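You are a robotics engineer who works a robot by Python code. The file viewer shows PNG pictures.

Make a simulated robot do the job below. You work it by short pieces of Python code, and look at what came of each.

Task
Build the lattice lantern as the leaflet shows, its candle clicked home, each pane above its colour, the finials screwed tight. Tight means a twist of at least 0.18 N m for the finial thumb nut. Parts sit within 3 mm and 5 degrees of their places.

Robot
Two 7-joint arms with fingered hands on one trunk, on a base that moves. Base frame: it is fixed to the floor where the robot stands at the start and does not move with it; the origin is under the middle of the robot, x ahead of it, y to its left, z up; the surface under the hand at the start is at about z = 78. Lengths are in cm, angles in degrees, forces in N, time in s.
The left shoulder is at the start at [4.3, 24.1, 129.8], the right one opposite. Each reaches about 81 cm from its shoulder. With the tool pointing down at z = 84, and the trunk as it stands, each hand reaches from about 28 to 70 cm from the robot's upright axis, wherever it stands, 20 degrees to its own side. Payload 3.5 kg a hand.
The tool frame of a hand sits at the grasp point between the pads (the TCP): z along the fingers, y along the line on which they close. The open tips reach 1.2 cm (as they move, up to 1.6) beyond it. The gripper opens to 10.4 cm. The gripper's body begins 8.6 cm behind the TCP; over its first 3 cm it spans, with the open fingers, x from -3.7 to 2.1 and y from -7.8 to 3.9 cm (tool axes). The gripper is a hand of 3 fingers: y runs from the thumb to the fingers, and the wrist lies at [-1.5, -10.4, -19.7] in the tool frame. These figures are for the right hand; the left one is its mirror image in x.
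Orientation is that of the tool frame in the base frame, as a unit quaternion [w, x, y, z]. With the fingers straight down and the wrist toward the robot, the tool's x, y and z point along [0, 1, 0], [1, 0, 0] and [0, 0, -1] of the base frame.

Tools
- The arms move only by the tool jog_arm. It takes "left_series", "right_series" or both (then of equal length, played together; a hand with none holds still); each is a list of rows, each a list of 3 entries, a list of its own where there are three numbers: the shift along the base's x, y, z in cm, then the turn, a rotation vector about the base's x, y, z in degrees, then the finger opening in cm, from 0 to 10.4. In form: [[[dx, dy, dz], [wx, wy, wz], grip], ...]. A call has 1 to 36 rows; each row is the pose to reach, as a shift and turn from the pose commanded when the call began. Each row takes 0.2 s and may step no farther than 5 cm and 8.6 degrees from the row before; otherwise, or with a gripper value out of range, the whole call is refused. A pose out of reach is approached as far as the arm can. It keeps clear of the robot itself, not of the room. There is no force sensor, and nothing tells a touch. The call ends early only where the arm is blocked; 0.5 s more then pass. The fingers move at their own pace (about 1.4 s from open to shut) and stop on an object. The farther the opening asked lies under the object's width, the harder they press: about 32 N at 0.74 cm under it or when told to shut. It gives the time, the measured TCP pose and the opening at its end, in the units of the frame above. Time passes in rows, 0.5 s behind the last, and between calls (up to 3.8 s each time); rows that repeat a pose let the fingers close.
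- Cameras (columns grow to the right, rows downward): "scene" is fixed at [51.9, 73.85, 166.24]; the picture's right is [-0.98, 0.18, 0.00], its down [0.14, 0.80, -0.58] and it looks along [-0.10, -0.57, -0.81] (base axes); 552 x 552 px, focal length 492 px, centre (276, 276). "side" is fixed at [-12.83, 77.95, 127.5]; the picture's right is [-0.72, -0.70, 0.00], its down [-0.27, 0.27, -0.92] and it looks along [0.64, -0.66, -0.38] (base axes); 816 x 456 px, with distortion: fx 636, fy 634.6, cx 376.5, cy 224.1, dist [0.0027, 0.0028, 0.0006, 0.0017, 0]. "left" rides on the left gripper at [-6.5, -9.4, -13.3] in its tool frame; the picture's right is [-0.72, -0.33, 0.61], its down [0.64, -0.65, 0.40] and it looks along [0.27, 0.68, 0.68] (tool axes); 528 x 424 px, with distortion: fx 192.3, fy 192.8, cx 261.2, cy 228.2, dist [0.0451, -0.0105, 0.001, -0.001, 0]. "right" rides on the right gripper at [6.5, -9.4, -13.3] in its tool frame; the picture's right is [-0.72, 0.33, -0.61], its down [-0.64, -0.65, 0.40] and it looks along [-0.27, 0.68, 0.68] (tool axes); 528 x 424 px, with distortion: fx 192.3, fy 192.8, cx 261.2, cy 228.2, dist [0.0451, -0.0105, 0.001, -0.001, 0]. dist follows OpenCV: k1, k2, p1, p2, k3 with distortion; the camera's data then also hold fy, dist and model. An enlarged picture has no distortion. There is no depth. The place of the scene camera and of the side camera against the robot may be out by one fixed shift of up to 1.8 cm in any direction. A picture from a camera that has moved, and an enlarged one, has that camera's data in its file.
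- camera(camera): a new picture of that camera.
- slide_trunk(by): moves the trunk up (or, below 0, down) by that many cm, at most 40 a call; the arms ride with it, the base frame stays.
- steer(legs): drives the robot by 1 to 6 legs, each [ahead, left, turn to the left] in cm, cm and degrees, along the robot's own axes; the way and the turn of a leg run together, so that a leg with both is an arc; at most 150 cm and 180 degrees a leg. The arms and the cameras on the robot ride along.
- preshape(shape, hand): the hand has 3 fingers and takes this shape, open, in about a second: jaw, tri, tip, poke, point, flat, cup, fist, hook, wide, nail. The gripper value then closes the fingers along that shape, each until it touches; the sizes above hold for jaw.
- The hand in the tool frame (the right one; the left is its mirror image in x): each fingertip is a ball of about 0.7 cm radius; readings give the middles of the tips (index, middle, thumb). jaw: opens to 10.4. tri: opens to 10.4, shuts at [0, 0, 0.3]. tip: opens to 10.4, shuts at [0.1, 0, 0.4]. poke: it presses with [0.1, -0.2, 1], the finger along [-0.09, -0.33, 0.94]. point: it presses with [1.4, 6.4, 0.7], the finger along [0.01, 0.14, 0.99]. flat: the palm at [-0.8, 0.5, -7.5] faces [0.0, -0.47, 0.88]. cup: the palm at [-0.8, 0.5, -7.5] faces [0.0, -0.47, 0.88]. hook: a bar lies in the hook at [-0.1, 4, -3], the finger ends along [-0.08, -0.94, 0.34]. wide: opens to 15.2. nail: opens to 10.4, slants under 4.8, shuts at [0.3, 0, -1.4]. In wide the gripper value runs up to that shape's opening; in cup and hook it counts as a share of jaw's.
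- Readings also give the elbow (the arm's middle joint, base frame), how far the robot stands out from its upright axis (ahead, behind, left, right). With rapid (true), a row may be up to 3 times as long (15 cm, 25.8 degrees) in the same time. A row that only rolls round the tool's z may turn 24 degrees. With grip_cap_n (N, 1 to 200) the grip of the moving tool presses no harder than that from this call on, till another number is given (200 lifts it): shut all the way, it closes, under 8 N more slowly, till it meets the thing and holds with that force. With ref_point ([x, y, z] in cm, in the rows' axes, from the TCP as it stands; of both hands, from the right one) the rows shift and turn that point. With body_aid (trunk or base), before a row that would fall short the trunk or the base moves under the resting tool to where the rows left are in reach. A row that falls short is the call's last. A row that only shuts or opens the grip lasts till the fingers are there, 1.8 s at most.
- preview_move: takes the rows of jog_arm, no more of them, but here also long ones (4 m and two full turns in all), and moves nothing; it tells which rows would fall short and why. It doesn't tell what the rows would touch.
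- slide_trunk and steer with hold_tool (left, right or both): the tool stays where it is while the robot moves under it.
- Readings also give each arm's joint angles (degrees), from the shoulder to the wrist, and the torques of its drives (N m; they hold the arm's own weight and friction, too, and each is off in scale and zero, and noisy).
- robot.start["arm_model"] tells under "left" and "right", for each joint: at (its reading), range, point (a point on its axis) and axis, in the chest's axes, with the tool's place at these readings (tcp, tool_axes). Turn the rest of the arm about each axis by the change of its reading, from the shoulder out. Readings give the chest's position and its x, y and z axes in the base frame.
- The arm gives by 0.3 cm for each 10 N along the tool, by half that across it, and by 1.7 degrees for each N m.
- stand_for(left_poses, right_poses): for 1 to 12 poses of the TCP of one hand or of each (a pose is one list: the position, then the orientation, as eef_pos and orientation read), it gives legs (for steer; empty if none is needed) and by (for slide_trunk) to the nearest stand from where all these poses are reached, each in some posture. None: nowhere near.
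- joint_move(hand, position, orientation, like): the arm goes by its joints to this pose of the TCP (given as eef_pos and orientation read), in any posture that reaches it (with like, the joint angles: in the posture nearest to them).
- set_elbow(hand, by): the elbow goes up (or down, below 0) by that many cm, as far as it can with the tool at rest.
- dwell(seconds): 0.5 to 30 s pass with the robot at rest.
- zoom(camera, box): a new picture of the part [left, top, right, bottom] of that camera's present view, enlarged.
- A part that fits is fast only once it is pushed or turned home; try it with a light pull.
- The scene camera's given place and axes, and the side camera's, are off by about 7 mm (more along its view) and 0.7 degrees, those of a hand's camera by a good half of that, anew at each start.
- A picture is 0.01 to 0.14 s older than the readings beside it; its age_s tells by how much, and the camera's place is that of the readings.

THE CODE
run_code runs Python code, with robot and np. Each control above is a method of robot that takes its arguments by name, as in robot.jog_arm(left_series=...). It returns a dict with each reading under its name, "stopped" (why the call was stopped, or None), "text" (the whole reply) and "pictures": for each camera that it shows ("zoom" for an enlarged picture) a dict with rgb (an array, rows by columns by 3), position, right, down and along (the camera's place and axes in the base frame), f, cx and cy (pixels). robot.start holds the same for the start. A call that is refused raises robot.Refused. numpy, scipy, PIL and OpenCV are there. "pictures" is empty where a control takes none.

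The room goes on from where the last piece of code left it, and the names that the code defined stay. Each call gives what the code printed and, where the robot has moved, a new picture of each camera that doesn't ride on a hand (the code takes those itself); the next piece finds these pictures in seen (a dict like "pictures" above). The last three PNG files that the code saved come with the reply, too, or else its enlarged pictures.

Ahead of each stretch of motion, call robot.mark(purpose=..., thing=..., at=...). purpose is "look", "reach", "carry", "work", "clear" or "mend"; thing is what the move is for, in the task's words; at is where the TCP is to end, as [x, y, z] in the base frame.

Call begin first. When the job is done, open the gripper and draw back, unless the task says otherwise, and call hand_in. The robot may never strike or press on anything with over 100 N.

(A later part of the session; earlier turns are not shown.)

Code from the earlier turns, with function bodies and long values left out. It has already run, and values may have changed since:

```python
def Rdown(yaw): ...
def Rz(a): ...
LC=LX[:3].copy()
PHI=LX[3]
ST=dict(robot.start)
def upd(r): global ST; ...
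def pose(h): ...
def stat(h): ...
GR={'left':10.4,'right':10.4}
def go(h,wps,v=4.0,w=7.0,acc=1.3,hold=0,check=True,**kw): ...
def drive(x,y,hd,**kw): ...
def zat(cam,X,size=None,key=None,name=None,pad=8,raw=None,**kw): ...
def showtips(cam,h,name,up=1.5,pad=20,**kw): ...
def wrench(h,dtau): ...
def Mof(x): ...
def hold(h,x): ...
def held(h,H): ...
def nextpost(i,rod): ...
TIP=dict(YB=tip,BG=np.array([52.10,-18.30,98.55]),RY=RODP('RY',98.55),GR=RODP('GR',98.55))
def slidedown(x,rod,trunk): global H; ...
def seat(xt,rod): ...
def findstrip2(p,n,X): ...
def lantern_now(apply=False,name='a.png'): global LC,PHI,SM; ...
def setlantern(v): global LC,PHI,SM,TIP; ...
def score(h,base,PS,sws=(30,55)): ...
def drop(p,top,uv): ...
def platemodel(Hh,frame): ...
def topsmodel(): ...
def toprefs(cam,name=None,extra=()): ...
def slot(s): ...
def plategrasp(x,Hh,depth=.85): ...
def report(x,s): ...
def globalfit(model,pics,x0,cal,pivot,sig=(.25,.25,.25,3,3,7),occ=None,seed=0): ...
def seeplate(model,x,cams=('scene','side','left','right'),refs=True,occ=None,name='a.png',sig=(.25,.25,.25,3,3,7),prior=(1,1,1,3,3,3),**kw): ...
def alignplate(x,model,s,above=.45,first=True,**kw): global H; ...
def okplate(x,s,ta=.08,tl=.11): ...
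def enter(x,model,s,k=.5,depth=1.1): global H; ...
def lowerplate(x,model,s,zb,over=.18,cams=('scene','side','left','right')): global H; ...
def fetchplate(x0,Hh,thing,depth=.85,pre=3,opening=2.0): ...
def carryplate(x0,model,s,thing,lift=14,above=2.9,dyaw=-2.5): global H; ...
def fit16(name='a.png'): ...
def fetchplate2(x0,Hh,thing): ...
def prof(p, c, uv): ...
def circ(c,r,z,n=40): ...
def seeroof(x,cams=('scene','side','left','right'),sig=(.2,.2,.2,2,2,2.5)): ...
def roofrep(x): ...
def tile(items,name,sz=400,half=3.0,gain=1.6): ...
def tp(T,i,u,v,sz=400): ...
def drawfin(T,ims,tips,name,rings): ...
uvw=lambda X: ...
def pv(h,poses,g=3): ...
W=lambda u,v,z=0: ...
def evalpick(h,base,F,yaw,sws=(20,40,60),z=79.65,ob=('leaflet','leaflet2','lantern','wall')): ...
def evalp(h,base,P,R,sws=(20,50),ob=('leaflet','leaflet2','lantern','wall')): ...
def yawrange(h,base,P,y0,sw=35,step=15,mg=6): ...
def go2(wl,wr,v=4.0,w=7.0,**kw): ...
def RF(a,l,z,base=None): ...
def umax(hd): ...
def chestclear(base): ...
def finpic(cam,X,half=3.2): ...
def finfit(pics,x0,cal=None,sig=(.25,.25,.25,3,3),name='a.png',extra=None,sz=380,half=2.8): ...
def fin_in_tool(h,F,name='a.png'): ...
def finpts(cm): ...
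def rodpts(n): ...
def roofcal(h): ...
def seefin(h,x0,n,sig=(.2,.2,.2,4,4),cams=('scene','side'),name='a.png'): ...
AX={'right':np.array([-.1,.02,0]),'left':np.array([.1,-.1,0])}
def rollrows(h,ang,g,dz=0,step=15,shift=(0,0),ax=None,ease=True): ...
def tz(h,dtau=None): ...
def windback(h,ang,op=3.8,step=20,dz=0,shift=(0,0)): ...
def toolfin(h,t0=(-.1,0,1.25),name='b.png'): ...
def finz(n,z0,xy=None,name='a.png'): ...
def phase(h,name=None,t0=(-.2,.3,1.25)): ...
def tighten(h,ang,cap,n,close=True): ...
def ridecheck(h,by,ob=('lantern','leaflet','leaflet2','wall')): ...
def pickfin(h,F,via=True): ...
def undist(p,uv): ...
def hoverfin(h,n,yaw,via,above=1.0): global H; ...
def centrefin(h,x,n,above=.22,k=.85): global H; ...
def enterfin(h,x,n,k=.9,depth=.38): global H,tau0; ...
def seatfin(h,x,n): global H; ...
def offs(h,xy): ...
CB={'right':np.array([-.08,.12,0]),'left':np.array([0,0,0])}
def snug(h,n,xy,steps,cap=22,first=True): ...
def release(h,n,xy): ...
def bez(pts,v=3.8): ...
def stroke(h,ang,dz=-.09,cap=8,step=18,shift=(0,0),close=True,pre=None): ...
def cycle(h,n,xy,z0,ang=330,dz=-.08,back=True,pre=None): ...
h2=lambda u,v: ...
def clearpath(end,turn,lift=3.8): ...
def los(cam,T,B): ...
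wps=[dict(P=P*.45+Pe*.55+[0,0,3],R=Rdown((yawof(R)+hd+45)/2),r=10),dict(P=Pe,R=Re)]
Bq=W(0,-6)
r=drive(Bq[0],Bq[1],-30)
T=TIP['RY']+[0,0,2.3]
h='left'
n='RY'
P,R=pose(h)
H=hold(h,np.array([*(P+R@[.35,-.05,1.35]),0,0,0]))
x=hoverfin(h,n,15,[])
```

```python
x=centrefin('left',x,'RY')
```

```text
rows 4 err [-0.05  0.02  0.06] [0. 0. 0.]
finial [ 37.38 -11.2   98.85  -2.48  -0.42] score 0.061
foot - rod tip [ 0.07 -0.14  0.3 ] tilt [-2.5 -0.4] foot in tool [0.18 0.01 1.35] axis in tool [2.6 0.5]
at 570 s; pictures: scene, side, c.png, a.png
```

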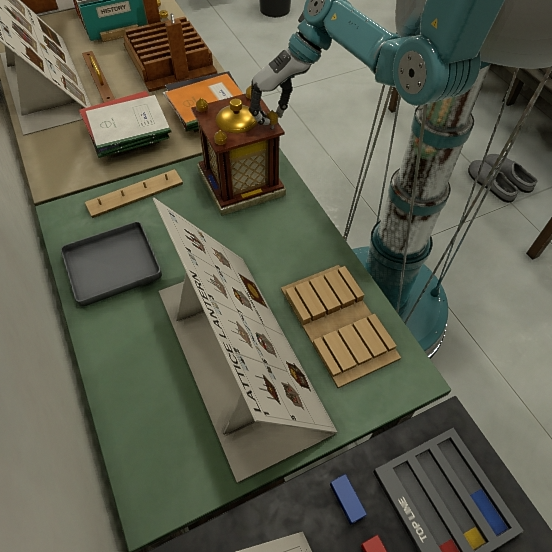

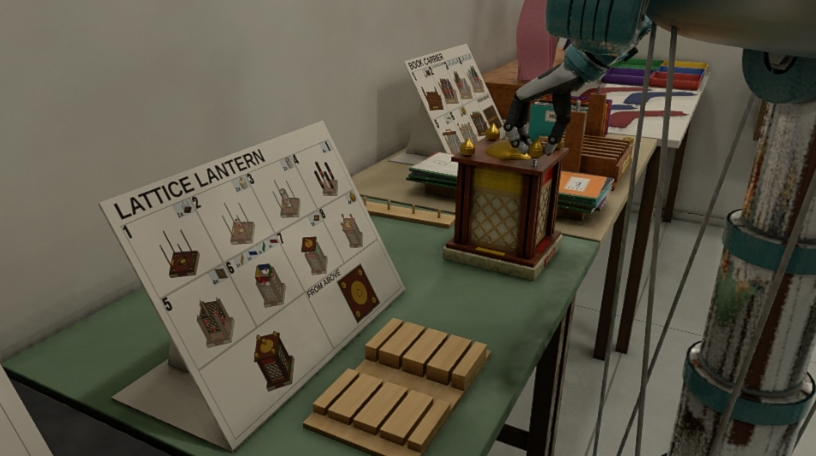

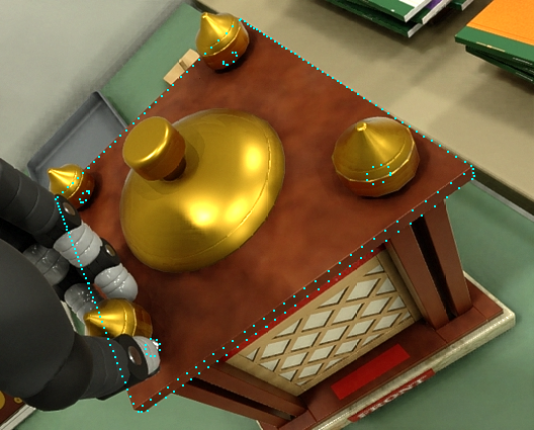

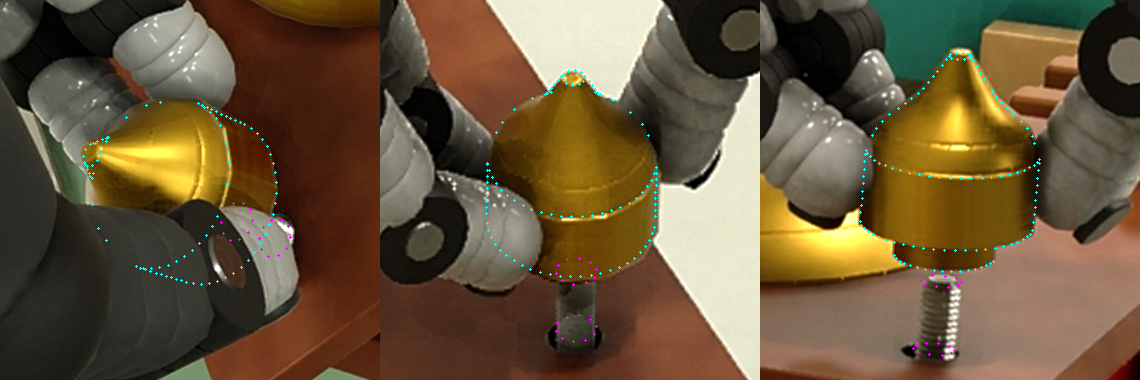

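```python
x=enterfin('left',x,'RY',k=.7);stat('left')
```

```text
rows 5 err [ 0.06 -0.06 -0.02] [0. 0. 0.]
F [ 0.48 -0.09 -0.43]
finial [ 37.27 -11.05  98.03  -1.98  -0.76] score 0.052
foot - rod tip [-0.04  0.01 -0.52] tilt [-2.  -0.8] foot in tool [ 0.35 -0.08  1.47] axis in tool [2.2 0. ]
slip [-0.13  0.14 -0.12  0.5  -0.34 -0.  ]
left t 571.5 P [ 37.43 -11.37  99.5 ] yaw 14.79 ztilt [0.23 0.11] w 1.73 elbow [17.91, 13.42, 124.68] 
   q [0.5, 7.0, -41.3, 88.8, -31.9, -83.5, 90.5] tau [4.35, -2.5, 0.7, 4.83, -0.66, 0.12, -0.05] 
   tips [[-0.55, 1.36, 0.42], [1.15, 1.64, 0.44], [0.07, -1.74, 0.27]] chest [1.05, -6.58, 154.8] base [0.55, -6.6, -31.0]
at 572 s; pictures: scene, side, c.png, a.png
```

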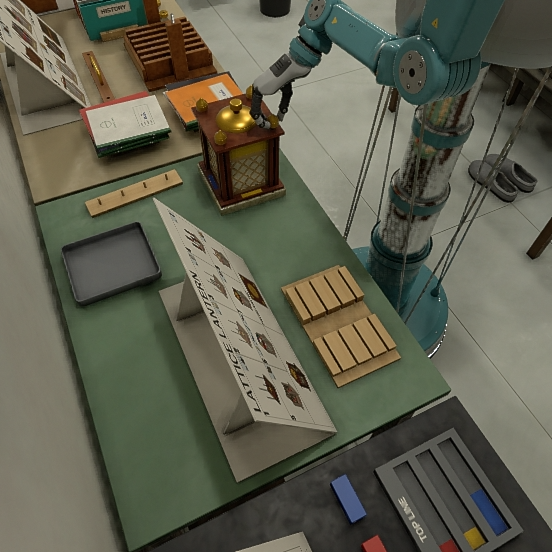

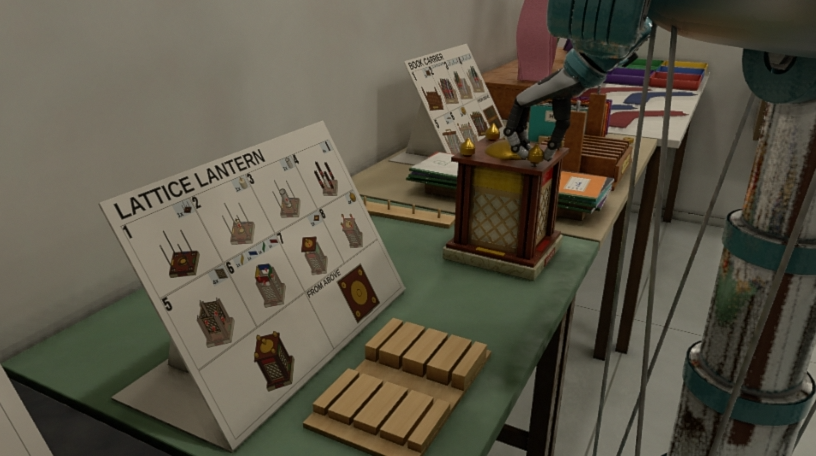

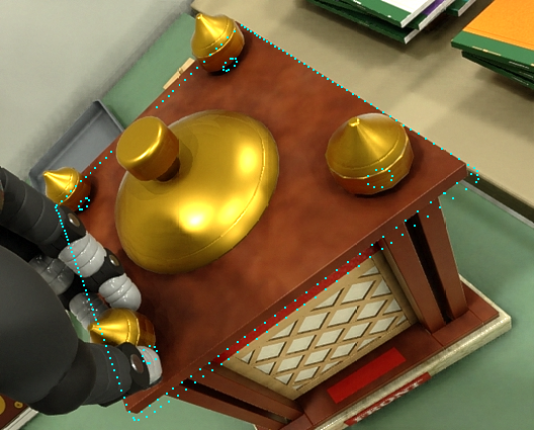

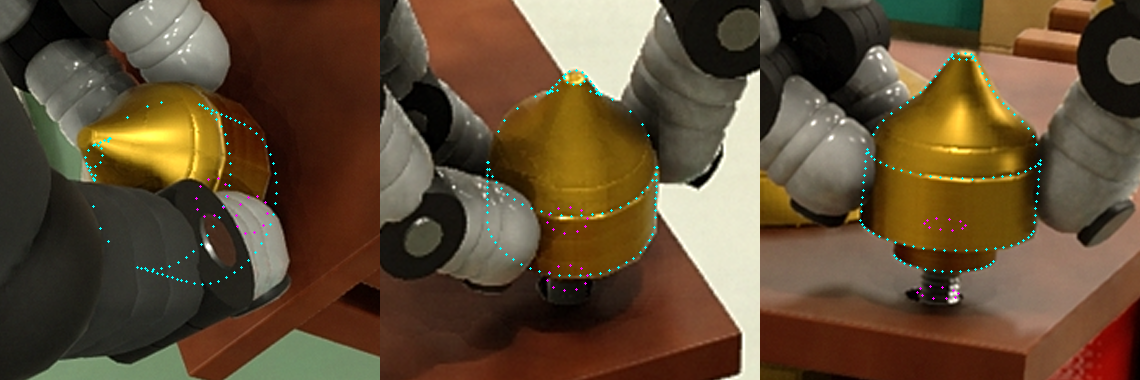

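```python
h='left';robot.mark(purpose='work',thing='finial',at=(TIP['RY']+[0,0,.3]).tolist())
x=seatfin(h,x,'RY');stat(h)
P,R=pose(h);band=R.T@(x[:3]+Mof(x)@[0,0,1.05]-P);print('band in tool',band,'rod axis in tool',R.T@(TIP['RY']+[.02,-.04,0]-P))
for ang in(-180,-200,-220,-240,-265):
    print(ang,robot.preview_move(left_series=rollrows(h,ang,0,step=16,dz=-.12,ax=np.array([.33,-.08,0])))['text'][:200])
```

```text
[ 0.06 -0.07 -0.  ]
rows 3 err [-0.07  0.04  0.01] [0. 0. 0.]
F [-0.78 -0.67 -0.85]
finial [ 37.32 -11.06  97.85  -1.68  -0.9 ] score 0.050
foot - rod tip [ 0.   -0.01 -0.7 ] tilt [-1.7 -0.9] foot in tool [ 0.35 -0.02  1.39] axis in tool [ 1.9 -0.2]
[[-0.55, 1.36, 0.42], [1.15, 1.64, 0.44], [-0.03, -1.84, 0.34]]
left t 572.3 P [ 37.42 -11.4   99.24] yaw 14.79 ztilt [0.23 0.11] w 1.73 elbow [18.1, 13.31, 124.29] 
   q [0.7, 6.9, -41.2, 88.2, -31.8, -83.0, 90.7] tau [4.74, -1.46, 0.91, 4.81, -1.12, 0.04, 0.03] 
   tips [[-0.55, 1.36, 0.42], [1.15, 1.64, 0.44], [-0.03, -1.84, 0.34]] chest [1.01, -6.58, 154.8] base [0.54, -6.6, -31.0]
band in tool [ 0.39 -0.02  0.35] rod axis in tool [ 0.32 -0.01  0.69]
-180 every row is in reach
left fingertips at the last pose, as now bent (base frame): [[35.7, -10.5, 98.6], [35.9, -12.2, 98.6], [38.9, -10.3, 98.7]]
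-200 every row is in reach
left fingertips at the last pose, as now bent (base frame): [[35.9, -10.0, 98.6], [35.6, -11.6, 98.6], [39.1, -10.8, 98.7]]
-220 every row is in reach
left fingertips at the last pose, as now bent (base frame): [[36.4, -9.6, 98.6], [35.5, -11.0, 98.6], [39.0, -11.5, 98.7]]
-240 every row is in reach
left fingertips at the last pose, as now bent (base frame): [[36.9, -9.3, 98.6], [35.6, -10.4, 98.6], [38.8, -12.0, 98.7]]
-265 every row is in reach
left fingertips at the last pose, as now bent (base frame): [[37.7, -9.3, 98.6], [36.0, -9.7, 98.6], [38.2, -12.5, 98.7]]
at 572 s; pictures: scene, side, c.png, a.png
```

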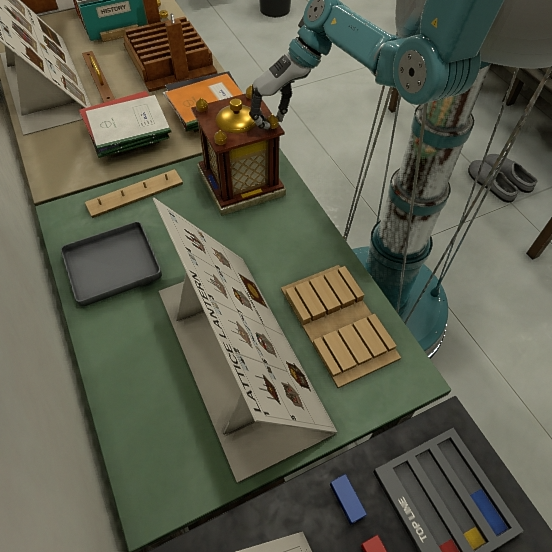

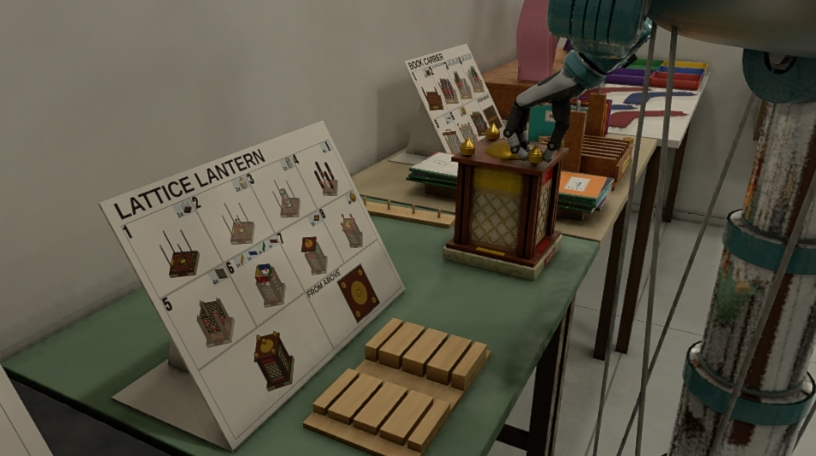

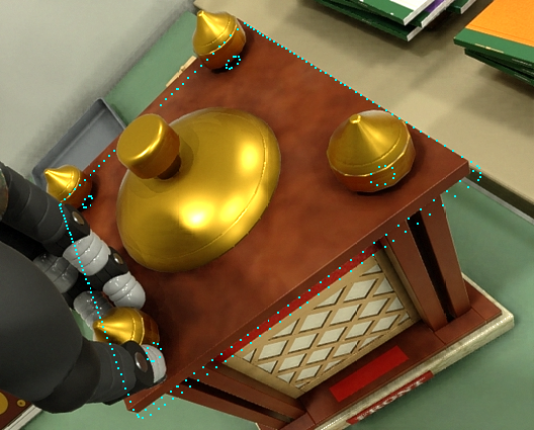

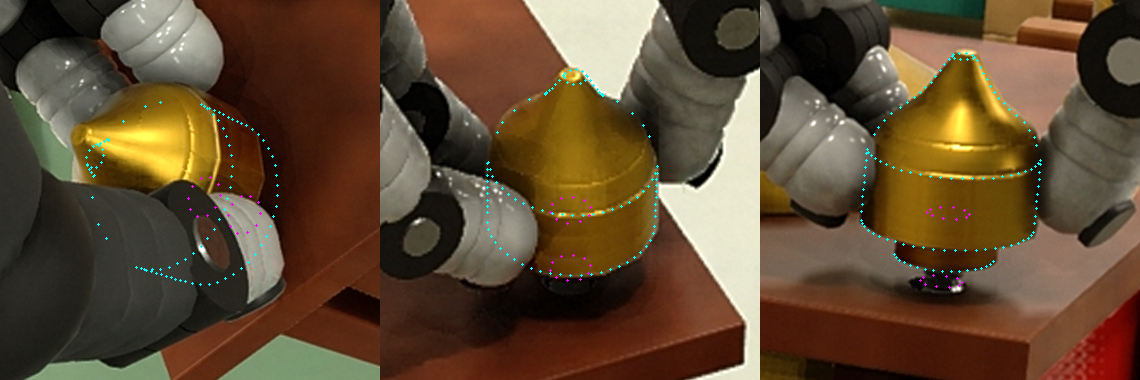

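```python
h='left';n='RY';AX[h]=np.array([.34,-.04,0]);XY=TIP[n][:2]+[.02,-.03]
r=stroke(h,-255,dz=-.12,cap=6,close=False,step=16);stat(h);TOT=255
x=finz(n,97.78,xy=XY);lantern_now(name=None);print(CB)
try: phase(h,name='b.png')
except Exception as e: print('phase',e)
P,R=pose(h);print('rod axis in tool',R.T@(np.array([*XY,x[2]])-P))
```

```text
stroke None 4.6 s
left t 576.9 P [ 37.97 -10.69  99.02] yaw 119.80 ztilt [0.08 0.14] w 1.61 elbow [35.3, -0.56, 137.43] 
   q [56.6, 2.6, -114.3, 42.1, 94.5, -84.6, -164.7] tau [9.73, -3.18, 2.65, 0.34, 0.68, -0.2, -0.19] 
   tips [[-0.55, 1.36, 0.42], [1.06, 1.76, 0.39], [0.06, -1.79, 0.3]] chest [1.12, -6.64, 154.96] base [0.55, -6.6, -31.0]
finial [ 37.27 -11.11  97.46   0.03   0.04] score 0.025
lantern [ 44.36 -15.29  13.69] moved [-0.    0.   -0.03] ['Y', 'B'] 0.02
{'right': array([-0.08,  0.12,  0.  ]), 'left': array([0, 0, 0])}
facet phase: in hand 3.1, in room 2.9 (contrast 0.19), foot in tool [ 0.56 -0.02  1.25]
rod axis in tool [ 0.75 -0.03  1.56]
at 577 s; pictures: scene, side, a.png, b.png
```

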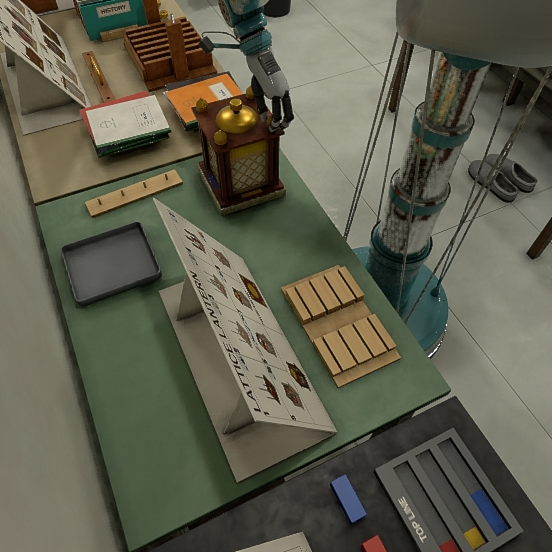

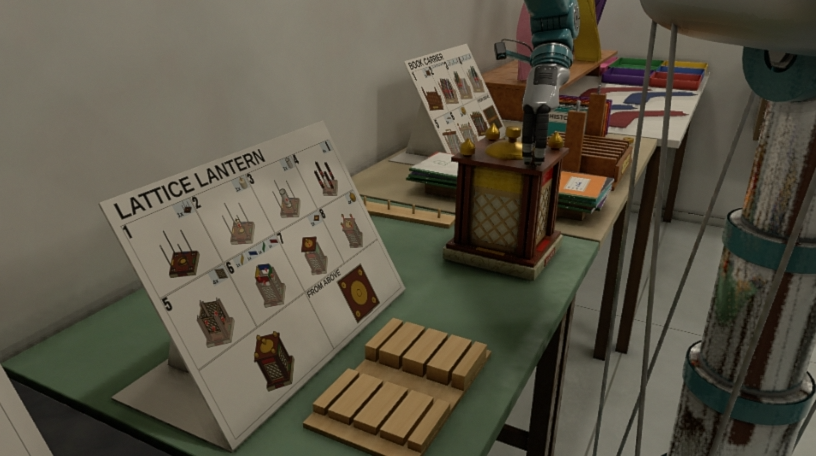

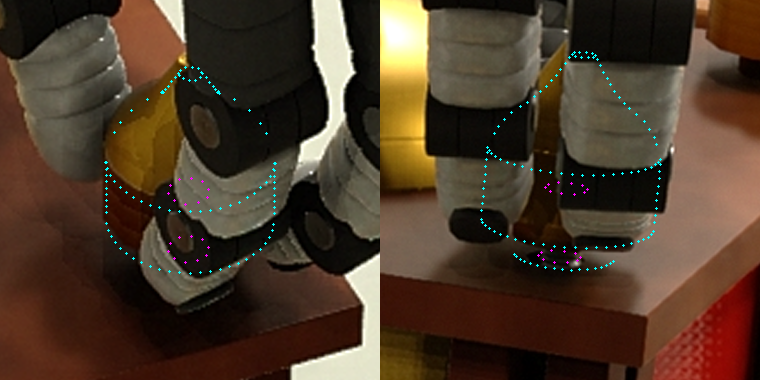

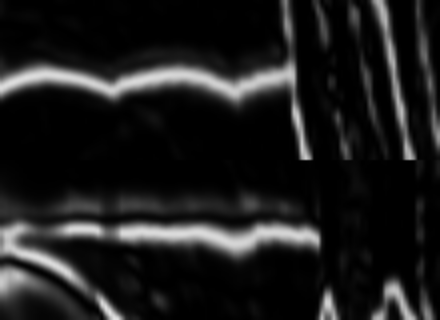

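```python
r=robot.camera(camera='left');print(list(r.keys()));print(r['text'][:600])
rp=robot.preview_move(left_series=[[[0,0,0],[0,0,0],0]]);print(rp['text'])
showtips(h,h,'c.png');toolfin(h,t0=(.5,0,1.25),name='b.png');print('F',wrench(h,np.zeros(7)))
```

```text
['stopped', 'text', 'taken', 'pictures']
taken
every row is in reach
left fingertips at the last pose, as now bent (base frame): [[37.5, -9.3, 98.6], [35.8, -9.9, 98.6], [38.5, -12.3, 98.7]]
foot in tool by hand camera [ 0.56 -0.03  1.25]
F [-0. -0. -0.]
at 577 s; pictures: scene, side, c.png, b.png
```

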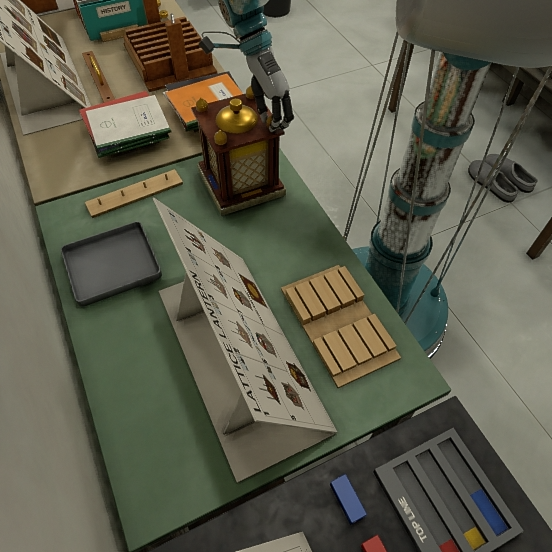

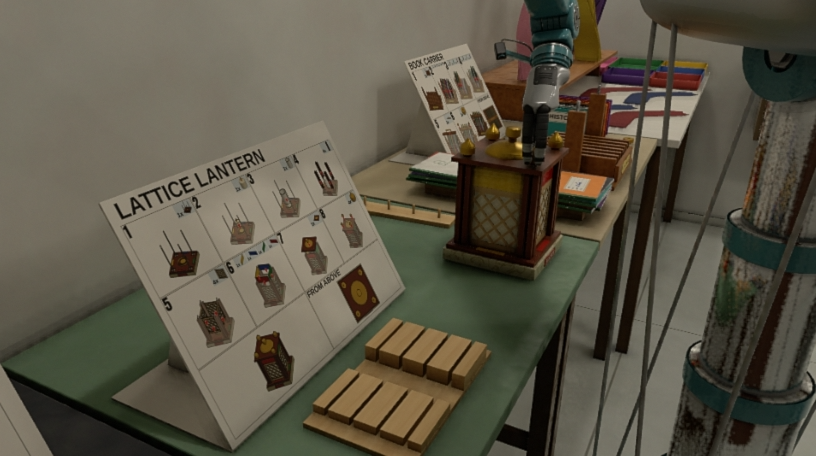

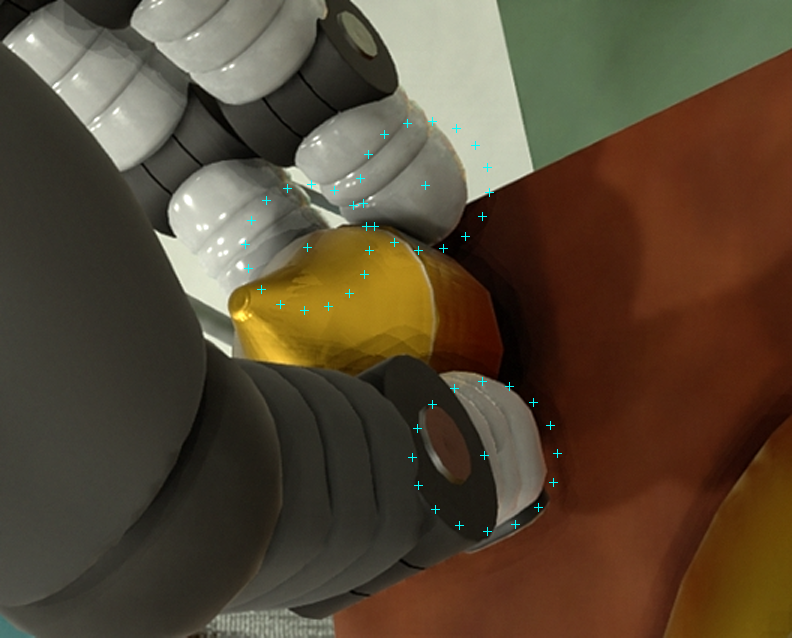

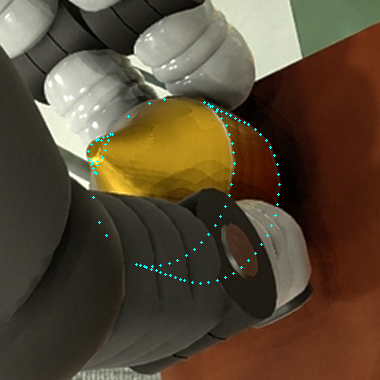

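```python
h='left';n='RY';AX[h]=np.array([.07,-.08,0]);sh=np.array([-.33,-.17,0]);ang=340
rr=rollrows(h,ang,3.8,step=20,dz=-.03);rows=[[[0,0,0],[0,0,0],3.8]]+[[(np.array(d)+sh*min(1,(k+1)/2)).round(3).tolist(),w,g] for k,(d,w,g) in enumerate(rr)]
t=robot.preview_move(left_series=rows)['text'];print(t)
if t.startswith('every'):
    r=upd(robot.jog_arm(left_series=rows));GR[h]=3.8;print(r.get('stopped'));stat(h);x=finz(n,97.78,xy=XY);e=offs(h,XY);lantern_now(name=None);showtips(h,h,'c.png')
```

```text
every row is in reach
left fingertips at the last pose, as now bent (base frame): [[37.7, -9.5, 98.6], [36.0, -9.5, 98.6], [37.6, -12.7, 98.7]]
Traceback (most recent call last):
  File "code246", line 6, in <module>
    r=upd(robot.jog_arm(left_series=rows));GR[h]=3.8;print(r.get('stopped'));stat(h);x=finz(n,97.78,xy=XY);e=offs(h,XY);lantern_now(name=None);showtips(h,h,'c.png')
          ~~~~~~~~~~~~~^^^^^^^^^^^^^^^^^^
Refused: row 3 steps farther than a row can; nothing moved
at 577 s; pictures: scene, side
```

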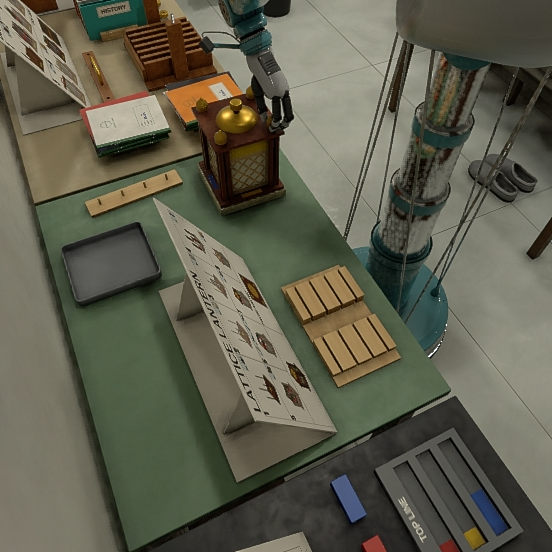

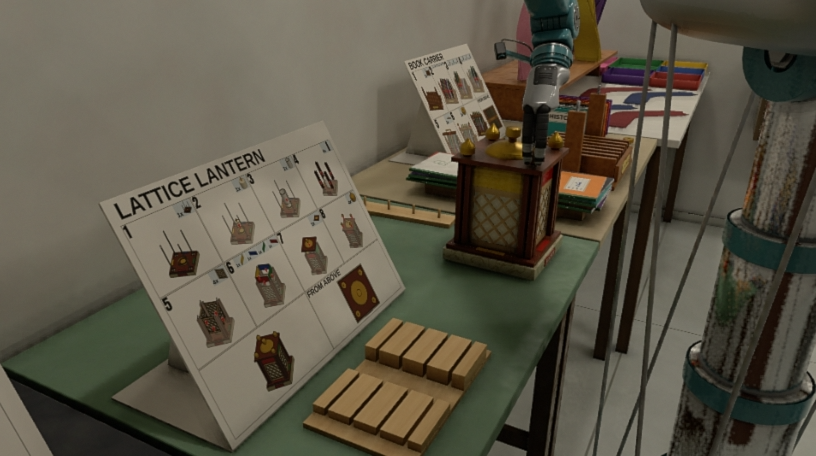

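```python
P,R=pose(h);a=R@AX[h];angs=[8]+list(np.linspace(8,332,18)[1:])+[340]
rows=[[[0,0,0],[0,0,0],3.8]]+[[(a-Rz(t)@a+sh+[0,0,-.03*t/340]).round(3).tolist(),[0,0,round(float(t),2)],3.8] for t in angs]
t=robot.preview_move(left_series=rows)['text'];print(t)
if t.startswith('every'):
    r=upd(robot.jog_arm(left_series=rows));GR[h]=3.8;print(r.get('stopped'));stat(h);x=finz(n,97.78,xy=XY);e=offs(h,XY);lantern_now(name=None);showtips(h,h,'c.png')
```

```text
every row is in reach
left fingertips at the last pose, as now bent (base frame): [[37.7, -9.5, 98.6], [36.0, -9.5, 98.6], [37.6, -12.7, 98.7]]
None
left t 583.0 P [ 37.33 -11.03  99.02] yaw 100.10 ztilt [0.32 0.26] w 3.5 elbow [24.74, 0.87, 128.62] 
   q [24.7, -7.2, -33.0, 50.2, -4.2, -110.1, 161.2] tau [8.26, -3.93, 0.19, 3.79, -0.4, -0.45, -0.08] 
   tips [[-0.63, 2.66, 0.34], [1.04, 2.61, 0.39], [0.05, -2.73, 0.31]] chest [0.97, -6.61, 154.8] base [0.55, -6.6, -31.0]
finial [ 37.32 -11.08  97.77   0.02   0.03] score 0.026
facet phase: in hand 21.9, in room 2.0 (contrast 0.20), foot in tool [0.05 0.14 1.25]
axis off: readings [0.06 0.04] camera [-0.02  0.22]
lantern [ 44.36 -15.3   13.72] moved [ 0. -0. -0.] ['Y', 'B'] 0.02
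at 583 s; pictures: scene, side, a.png, c.png
```

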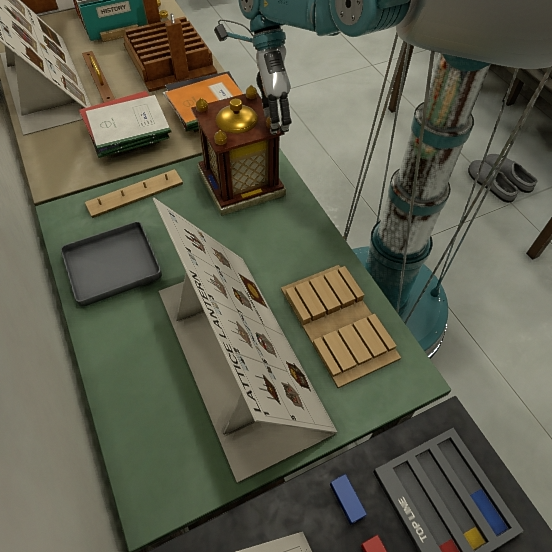

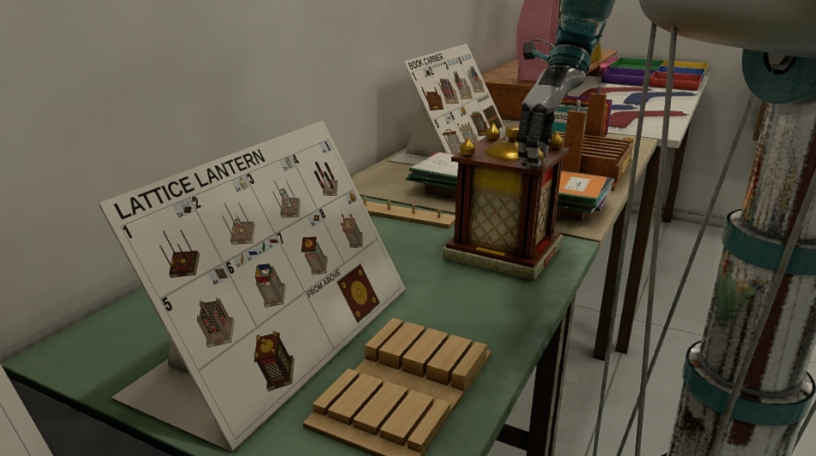

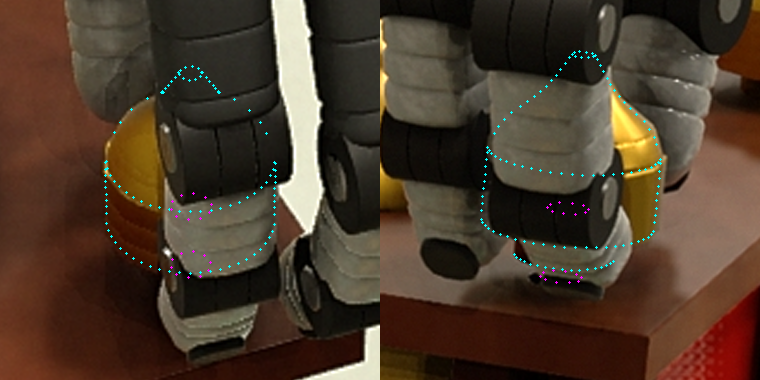

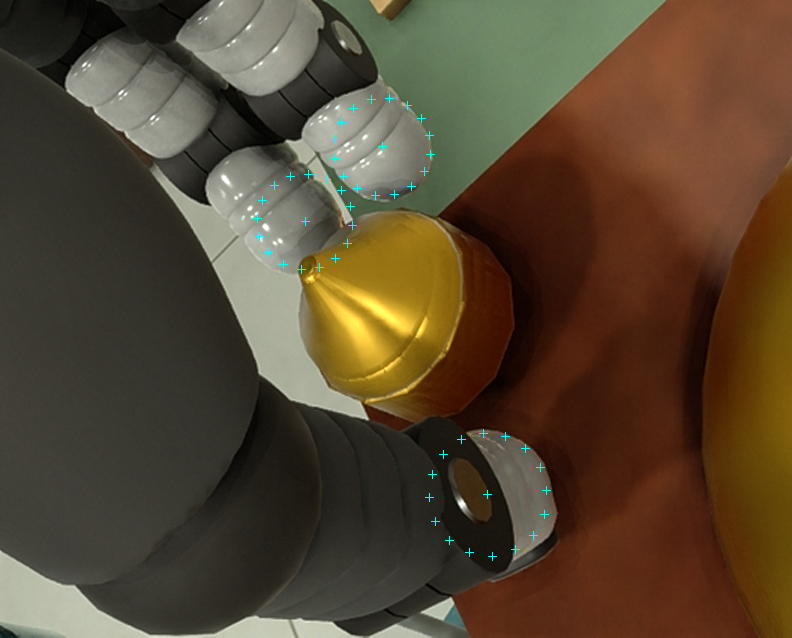

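```python
CB['left']=np.array([.08,.12,0]);h='left';n='RY'
x,e=cycle(h,n,XY,97.78,ang=295,dz=-.08,back=285,pre=(.03,.05));TOT+=295;print(TOT)
```

```text
stroke None 5.2 s
left t 588.2 P [ 37.35 -10.76  98.94] yaw 164.73 ztilt [-0.02 -0.16] w 1.49 elbow [38.13, 2.86, 138.44] 
   q [59.7, 10.1, -120.3, 43.5, -55.6, 70.4, 38.2] tau [9.85, -0.65, 1.8, 0.08, 0.28, 0.34, 0.01] 
   tips [[-0.71, 1.49, 0.29], [1.16, 1.39, 0.4], [-0.05, -1.67, 0.35]] chest [1.04, -6.52, 154.88] base [0.55, -6.6, -31.0]
facet phase: in hand 27.6, in room 12.3 (contrast 0.16), foot in tool [ 0.1  -0.06  1.24]
lantern [ 44.36 -15.3   13.71] moved [ 0.   -0.   -0.01] ['Y', 'B'] 0.02
back None 4.9 s
left t 593.1 P [ 37.35 -11.04  98.9 ] yaw 90.11 ztilt [ 0.   -0.11] w 3.54 elbow [30.14, 3.28, 130.26] 
   q [34.5, 3.9, -68.3, 54.9, 29.9, -106.3, 171.1] tau [8.73, -2.49, 1.79, 3.07, -0.18, -0.47, -0.07] 
   tips [[-0.59, 2.59, 0.37], [1.05, 2.65, 0.37], [-0.07, -2.66, 0.33]] chest [1.16, -6.6, 154.83] base [0.55, -6.6, -31.0]
finial [ 37.33 -11.08  97.64   0.02   0.02] score 0.042
facet phase: in hand 11.3, in room 11.4 (contrast 0.22), foot in tool [-0.02  0.06  1.25]
axis off: readings [0.05 0.04] camera [0.17 0.02]
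550
at 593 s; pictures: scene, side, a.png
```

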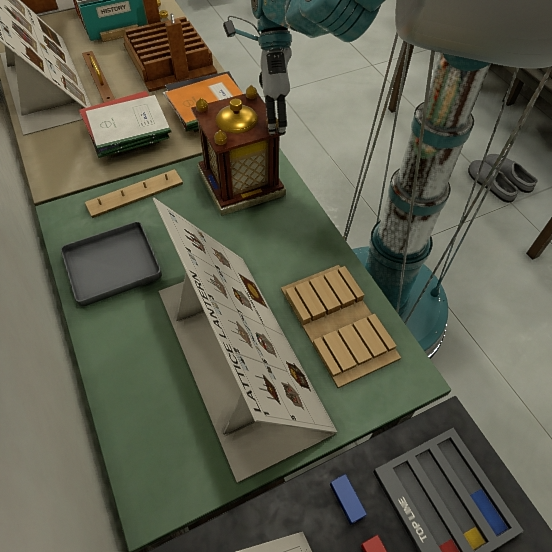

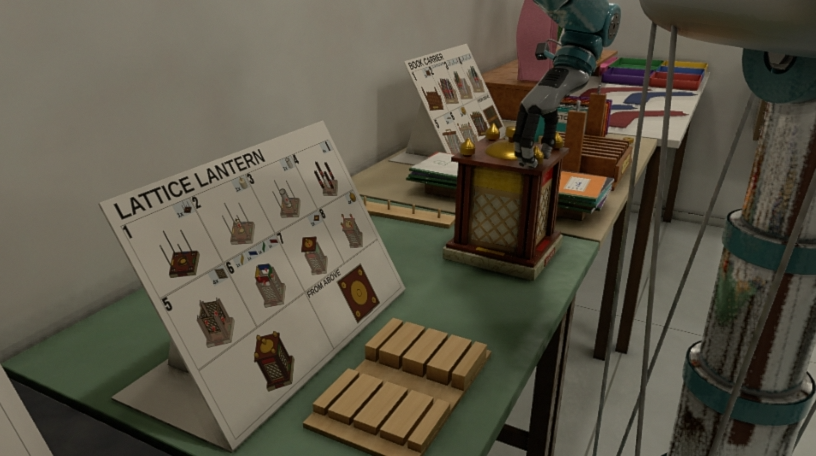

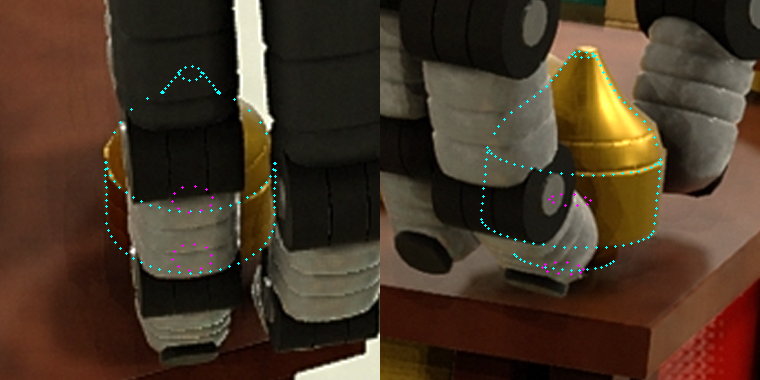

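```python
x,e=cycle(h,n,XY,97.69,ang=295,dz=-.08,back=295,pre=(.06,0));TOT+=295;print(TOT,e)
assert np.abs(e).max()<.25
x,e=cycle(h,n,XY,97.61,ang=295,dz=-.08,back=295);TOT+=295;print(TOT,e)
```

```text
stroke None 5.0 s
left t 598.1 P [ 37.43 -10.8   98.91] yaw 154.84 ztilt [-0.25 -0.03] w 1.54 elbow [37.13, 1.45, 138.47] 
   q [59.9, 6.6, -122.9, 40.7, -57.4, 73.6, 31.7] tau [10.52, -1.01, 2.52, -0.01, 0.99, 0.43, -0.04] 
   tips [[-0.56, 1.54, 0.47], [1.22, 1.52, 0.45], [-0.06, -1.7, 0.26]] chest [1.05, -6.5, 154.91] base [0.55, -6.6, -31.0]
facet phase: in hand 28.7, in room 3.6 (contrast 0.15), foot in tool [ 0.08 -0.03  1.24]
lantern [ 44.36 -15.3   13.7 ] moved [-0.   -0.   -0.02] ['Y', 'B'] 0.02
back None 4.8 s
left t 602.9 P [ 37.5  -10.96  98.88] yaw 90.34 ztilt [0.23 0.12] w 3.8 elbow [30.19, 3.21, 130.74] 
   q [34.8, 3.4, -68.5, 53.8, 29.7, -106.0, 171.0] tau [8.69, -2.35, 1.37, 3.21, -0.31, -0.47, 0.0] 
   tips [[-0.64, 2.63, 0.37], [1.13, 2.64, 0.4], [0.03, -2.71, 0.36]] chest [0.88, -6.54, 154.88] base [0.55, -6.6, -31.0]
finial [ 37.35 -11.12  97.57  -0.01  -0.01] score 0.037
facet phase: in hand 1.3, in room 1.6 (contrast 0.17), foot in tool [ 0.12 -0.    1.25]
axis off: readings [-0.1  -0.04] camera [ 0.03 -0.04]
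845 [-0.04 -0.04]
stroke None 5.0 s
left t 607.9 P [ 37.49 -10.65  98.82] yaw 154.68 ztilt [0.19 0.12] w 1.74 elbow [37.44, 1.04, 138.5] 
   q [60.4, 6.2, -124.9, 40.8, -55.7, 73.0, 31.6] tau [10.24, -1.85, 2.48, -0.39, 0.75, 0.29, -0.15] 
   tips [[-0.65, 1.29, 0.38], [0.9, 1.51, 0.28], [0.02, -1.81, 0.35]] chest [1.11, -6.49, 154.82] base [0.55, -6.6, -31.0]
facet phase: in hand 29.2, in room 3.9 (contrast 0.15), foot in tool [ 0.3  -0.06  1.25]
lantern [ 44.36 -15.3   13.72] moved [ 0. -0. -0.] ['Y', 'B'] 0.02
back None 4.7 s
left t 612.6 P [ 37.52 -10.8   98.87] yaw 90.11 ztilt [0.11 0.11] w 3.87 elbow [29.56, 3.13, 130.22] 
   q [33.8, 3.3, -66.5, 53.9, 27.6, -106.3, 169.9] tau [7.96, -1.89, 1.48, 3.4, -0.32, -0.48, -0.07] 
   tips [[-0.6, 2.65, 0.39], [1.09, 2.62, 0.28], [-0.16, -2.7, 0.32]] chest [1.01, -6.68, 154.86] base [0.55, -6.6, -31.0]
finial [ 37.36 -11.13  97.46   0.    -0.02] score 0.037
facet phase: in hand 3.4, in room 3.6 (contrast 0.16), foot in tool [0.16 0.   1.25]
axis off: readings [-0.12 -0.2 ] camera [-0.01 -0.04]
1140 [-0.07 -0.12]
at 613 s; pictures: scene, side, a.png
```

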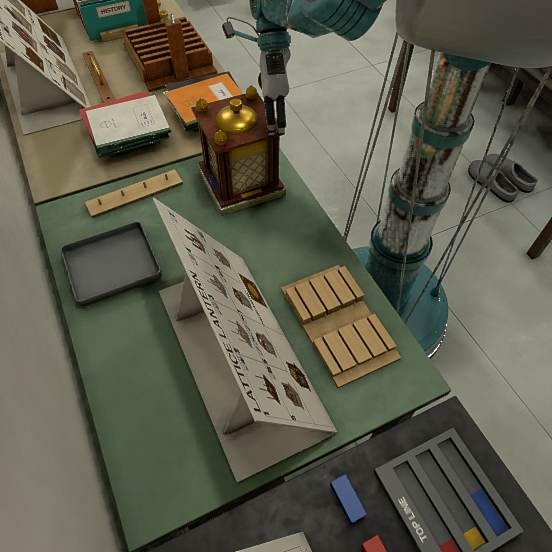

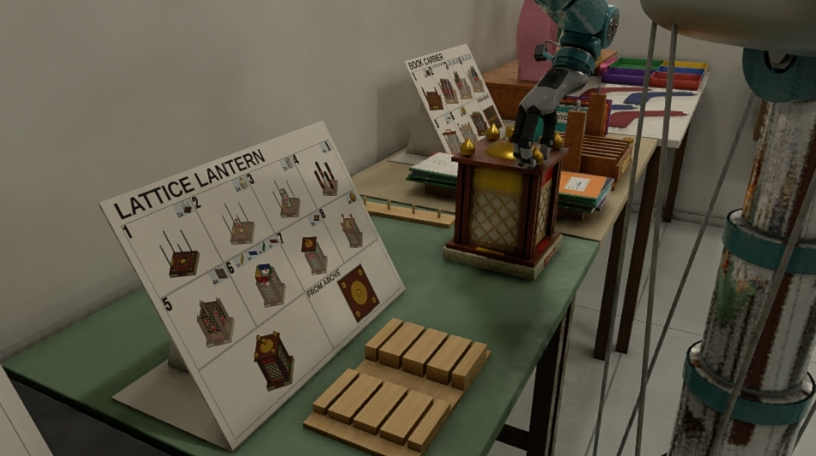

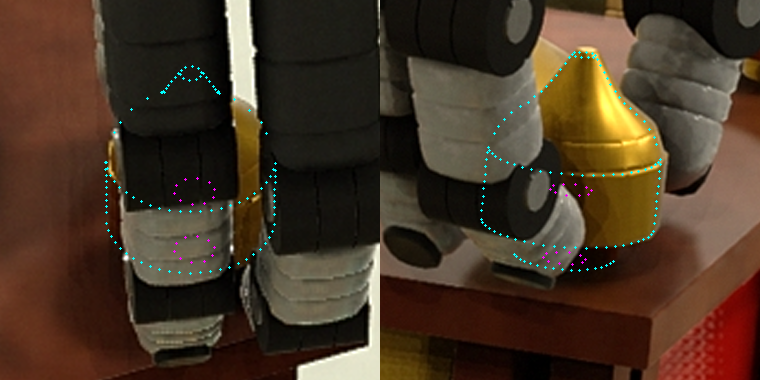

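```python
r=stroke(h,-295,dz=-.12,cap=10,pre=(-.07,-.14));stat(h);phase(h);v=lantern_now(name=None);TOT+=295
assert not r.get('stopped') and np.abs(v-[*LC[:2],PHI]).max()<.15
r=windback(h,265);stat(h);x=finz(n,97.46,xy=XY);e=offs(h,XY);print(TOT,e)
```

```text
stroke None 5.4 s
left t 618.0 P [ 37.54 -10.8   98.7 ] yaw 154.58 ztilt [-0.28  0.23] w 1.86 elbow [37.08, 0.81, 138.11] 
   q [59.1, 6.3, -121.5, 39.3, -58.7, 74.7, 31.2] tau [10.11, -2.35, 2.56, 0.03, 0.99, 0.58, -0.08] 
   tips [[-0.6, 1.64, 0.36], [1.11, 1.5, 0.35], [-0.07, -1.7, 0.31]] chest [1.02, -6.65, 154.81] base [0.55, -6.6, -31.0]
facet phase: in hand 15.3, in room 19.8 (contrast 0.13), foot in tool [0.13 0.02 1.25]
lantern [ 44.36 -15.3   13.71] moved [ 0.   -0.   -0.01] ['Y', 'B'] 0.02
back None 4.8 s
left t 622.8 P [ 37.44 -10.99  98.64] yaw 59.98 ztilt [ 0.11 -0.03] w 3.74 elbow [30.94, 5.93, 130.36] 
   q [34.0, 9.2, -80.0, 67.8, 21.6, -103.6, 154.9] tau [8.05, -1.21, 1.96, 3.06, -0.34, -0.56, -0.05] 
   tips [[-0.52, 2.6, 0.38], [1.15, 2.56, 0.39], [0.0, -2.74, 0.32]] chest [1.01, -6.64, 154.85] base [0.55, -6.6, -31.0]
finial [ 37.32 -11.09  97.43  -0.01  -0.02] score 0.055
facet phase: in hand 16.6, in room 16.5 (contrast 0.25), foot in tool [0.28 0.21 1.25]
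axis off: readings [-0.01 -0.06] camera [-0.03  0.21]
1435 [-0.02  0.08]
at 623 s; pictures: scene, side, a.png
```

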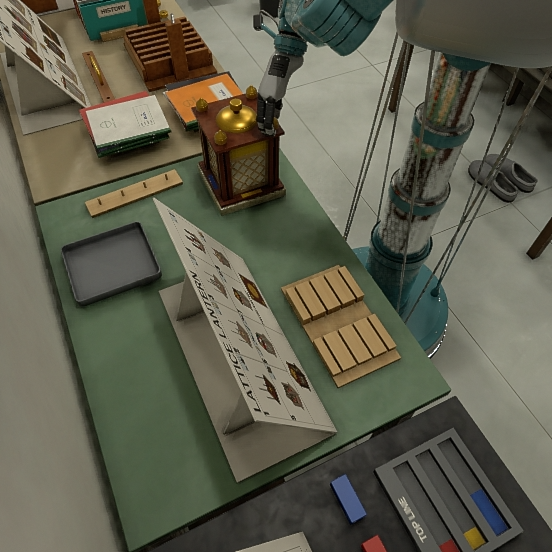

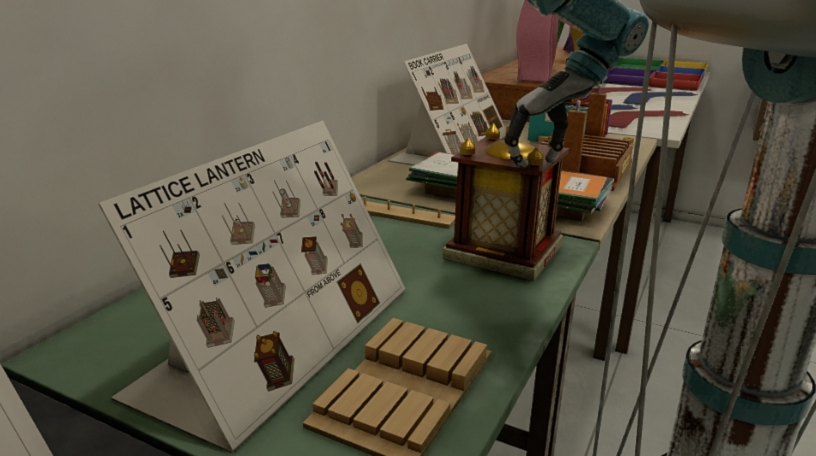

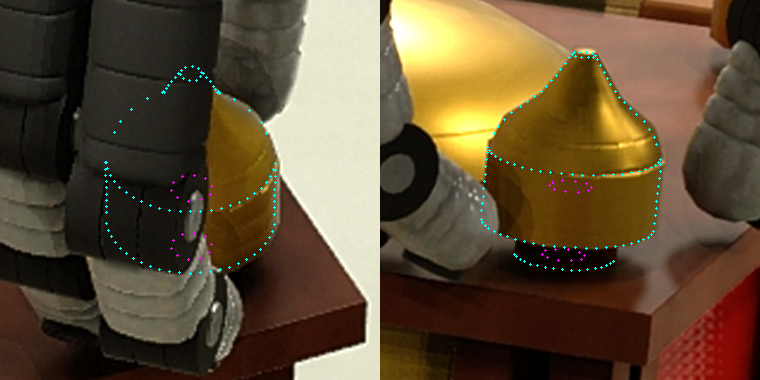

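```python
x=snug(h,n,XY,[40,22,22,20,20],cap=22);stat(h)
```

```text
facet phase: in hand 16.5, in room 16.5 (contrast 0.25), foot in tool [0.28 0.21 1.25]
stroke None 2.3 s
facet phase: in hand 18.8, in room 8.8 (contrast 0.19), foot in tool [0.32 0.14 1.25]
lantern [ 44.36 -15.3   13.72] moved [ 0. -0.  0.] ['Y', 'B'] 0.02
>> hand turned -40.0, lag 2.3 [[-0.57, 1.41, 0.38], [1.05, 1.55, 0.31], [-0.13, -1.59, 0.27]] [8.24, 0.38, 2.92, 2.74, -1.01, -0.57, 0.02] [37.8, 19.7, -96.4, 85.2, 11.5, -92.3, 135.5] [ 37.42 -11.13  98.63]
stroke None 1.0 s
facet phase: in hand 21.4, in room 19.1 (contrast 0.20), foot in tool [0.33 0.07 1.25]
lantern [ 44.36 -15.3   13.72] moved [ 0. -0.  0.] ['Y', 'B'] 0.02
>> hand turned -22.2, lag 2.5 [[-0.57, 1.41, 0.38], [1.17, 1.53, 0.32], [-0.11, -1.62, 0.18]] [8.6, 2.6, 2.86, 2.28, -1.2, -0.9, -0.08] [41.4, 25.5, -104.6, 92.0, 4.9, -81.7, 125.1] [ 37.33 -11.17  98.56]
stroke None 4.2 s
facet phase: in hand 18.3, in room 24.0 (contrast 0.18), foot in tool [0.41 0.11 1.24]
lantern [ 44.36 -15.3   13.71] moved [-0.   -0.   -0.01] ['Y', 'B'] 0.01
>> hand turned -22.0, lag -3.1 [[-0.64, 1.36, 0.36], [1.03, 1.53, 0.41], [0.05, -1.59, 0.3]] [8.71, 3.01, 3.02, 2.04, -1.16, -0.54, -0.09] [45.8, 30.5, -112.1, 95.6, -1.6, -67.8, 115.0] [ 37.24 -11.32  98.56]
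stroke None 0.8 s
facet phase: in hand 20.0, in room 6.1 (contrast 0.23), foot in tool [0.4  0.1  1.25]
lantern [ 44.36 -15.3   13.72] moved [ 0. -0.  0.] ['Y', 'B'] 0.02
>> hand turned -19.6, lag 1.7 [[-0.64, 1.36, 0.36], [1.03, 1.53, 0.41], [0.05, -1.59, 0.3]] [9.62, 3.38, 3.47, 1.41, -1.4, -0.6, -0.15] [50.9, 34.2, -118.5, 96.8, -6.8, -52.9, 106.3] [ 37.11 -11.22  98.58]
stroke None 1.0 s
facet phase: in hand 26.8, in room 22.8 (contrast 0.20), foot in tool [0.38 0.07 1.25]
lantern [ 44.36 -15.3   13.71] moved [ 0.   -0.   -0.01] ['Y', 'B'] 0.02
>> hand turned -20.1, lag 6.8 [[-0.64, 1.36, 0.36], [1.08, 1.45, 0.33], [-0.25, -1.62, 0.18]] [9.83, 2.52, 3.73, 1.3, -1.05, -0.32, -0.21] [56.8, 36.0, -124.6, 95.1, -11.1, -35.9, 98.0] [ 36.94 -11.09  98.43]
finial [ 37.34 -11.07  97.37   0.03   0.01] score 0.045
left t 632.1 P [ 36.94 -11.09  98.43] yaw -63.99 ztilt [-0.16  0.2 ] w 1.73 elbow [40.91, 16.09, 139.27] 
   q [56.8, 36.0, -124.6, 95.1, -11.1, -35.9, 98.0] tau [9.83, 2.52, 3.73, 1.3, -1.05, -0.32, -0.21] 
   tips [[-0.64, 1.36, 0.36], [1.08, 1.45, 0.33], [-0.25, -1.62, 0.18]] chest [0.88, -6.67, 154.68] base [0.55, -6.6, -31.0]
at 632 s; pictures: scene, side, a.png
```

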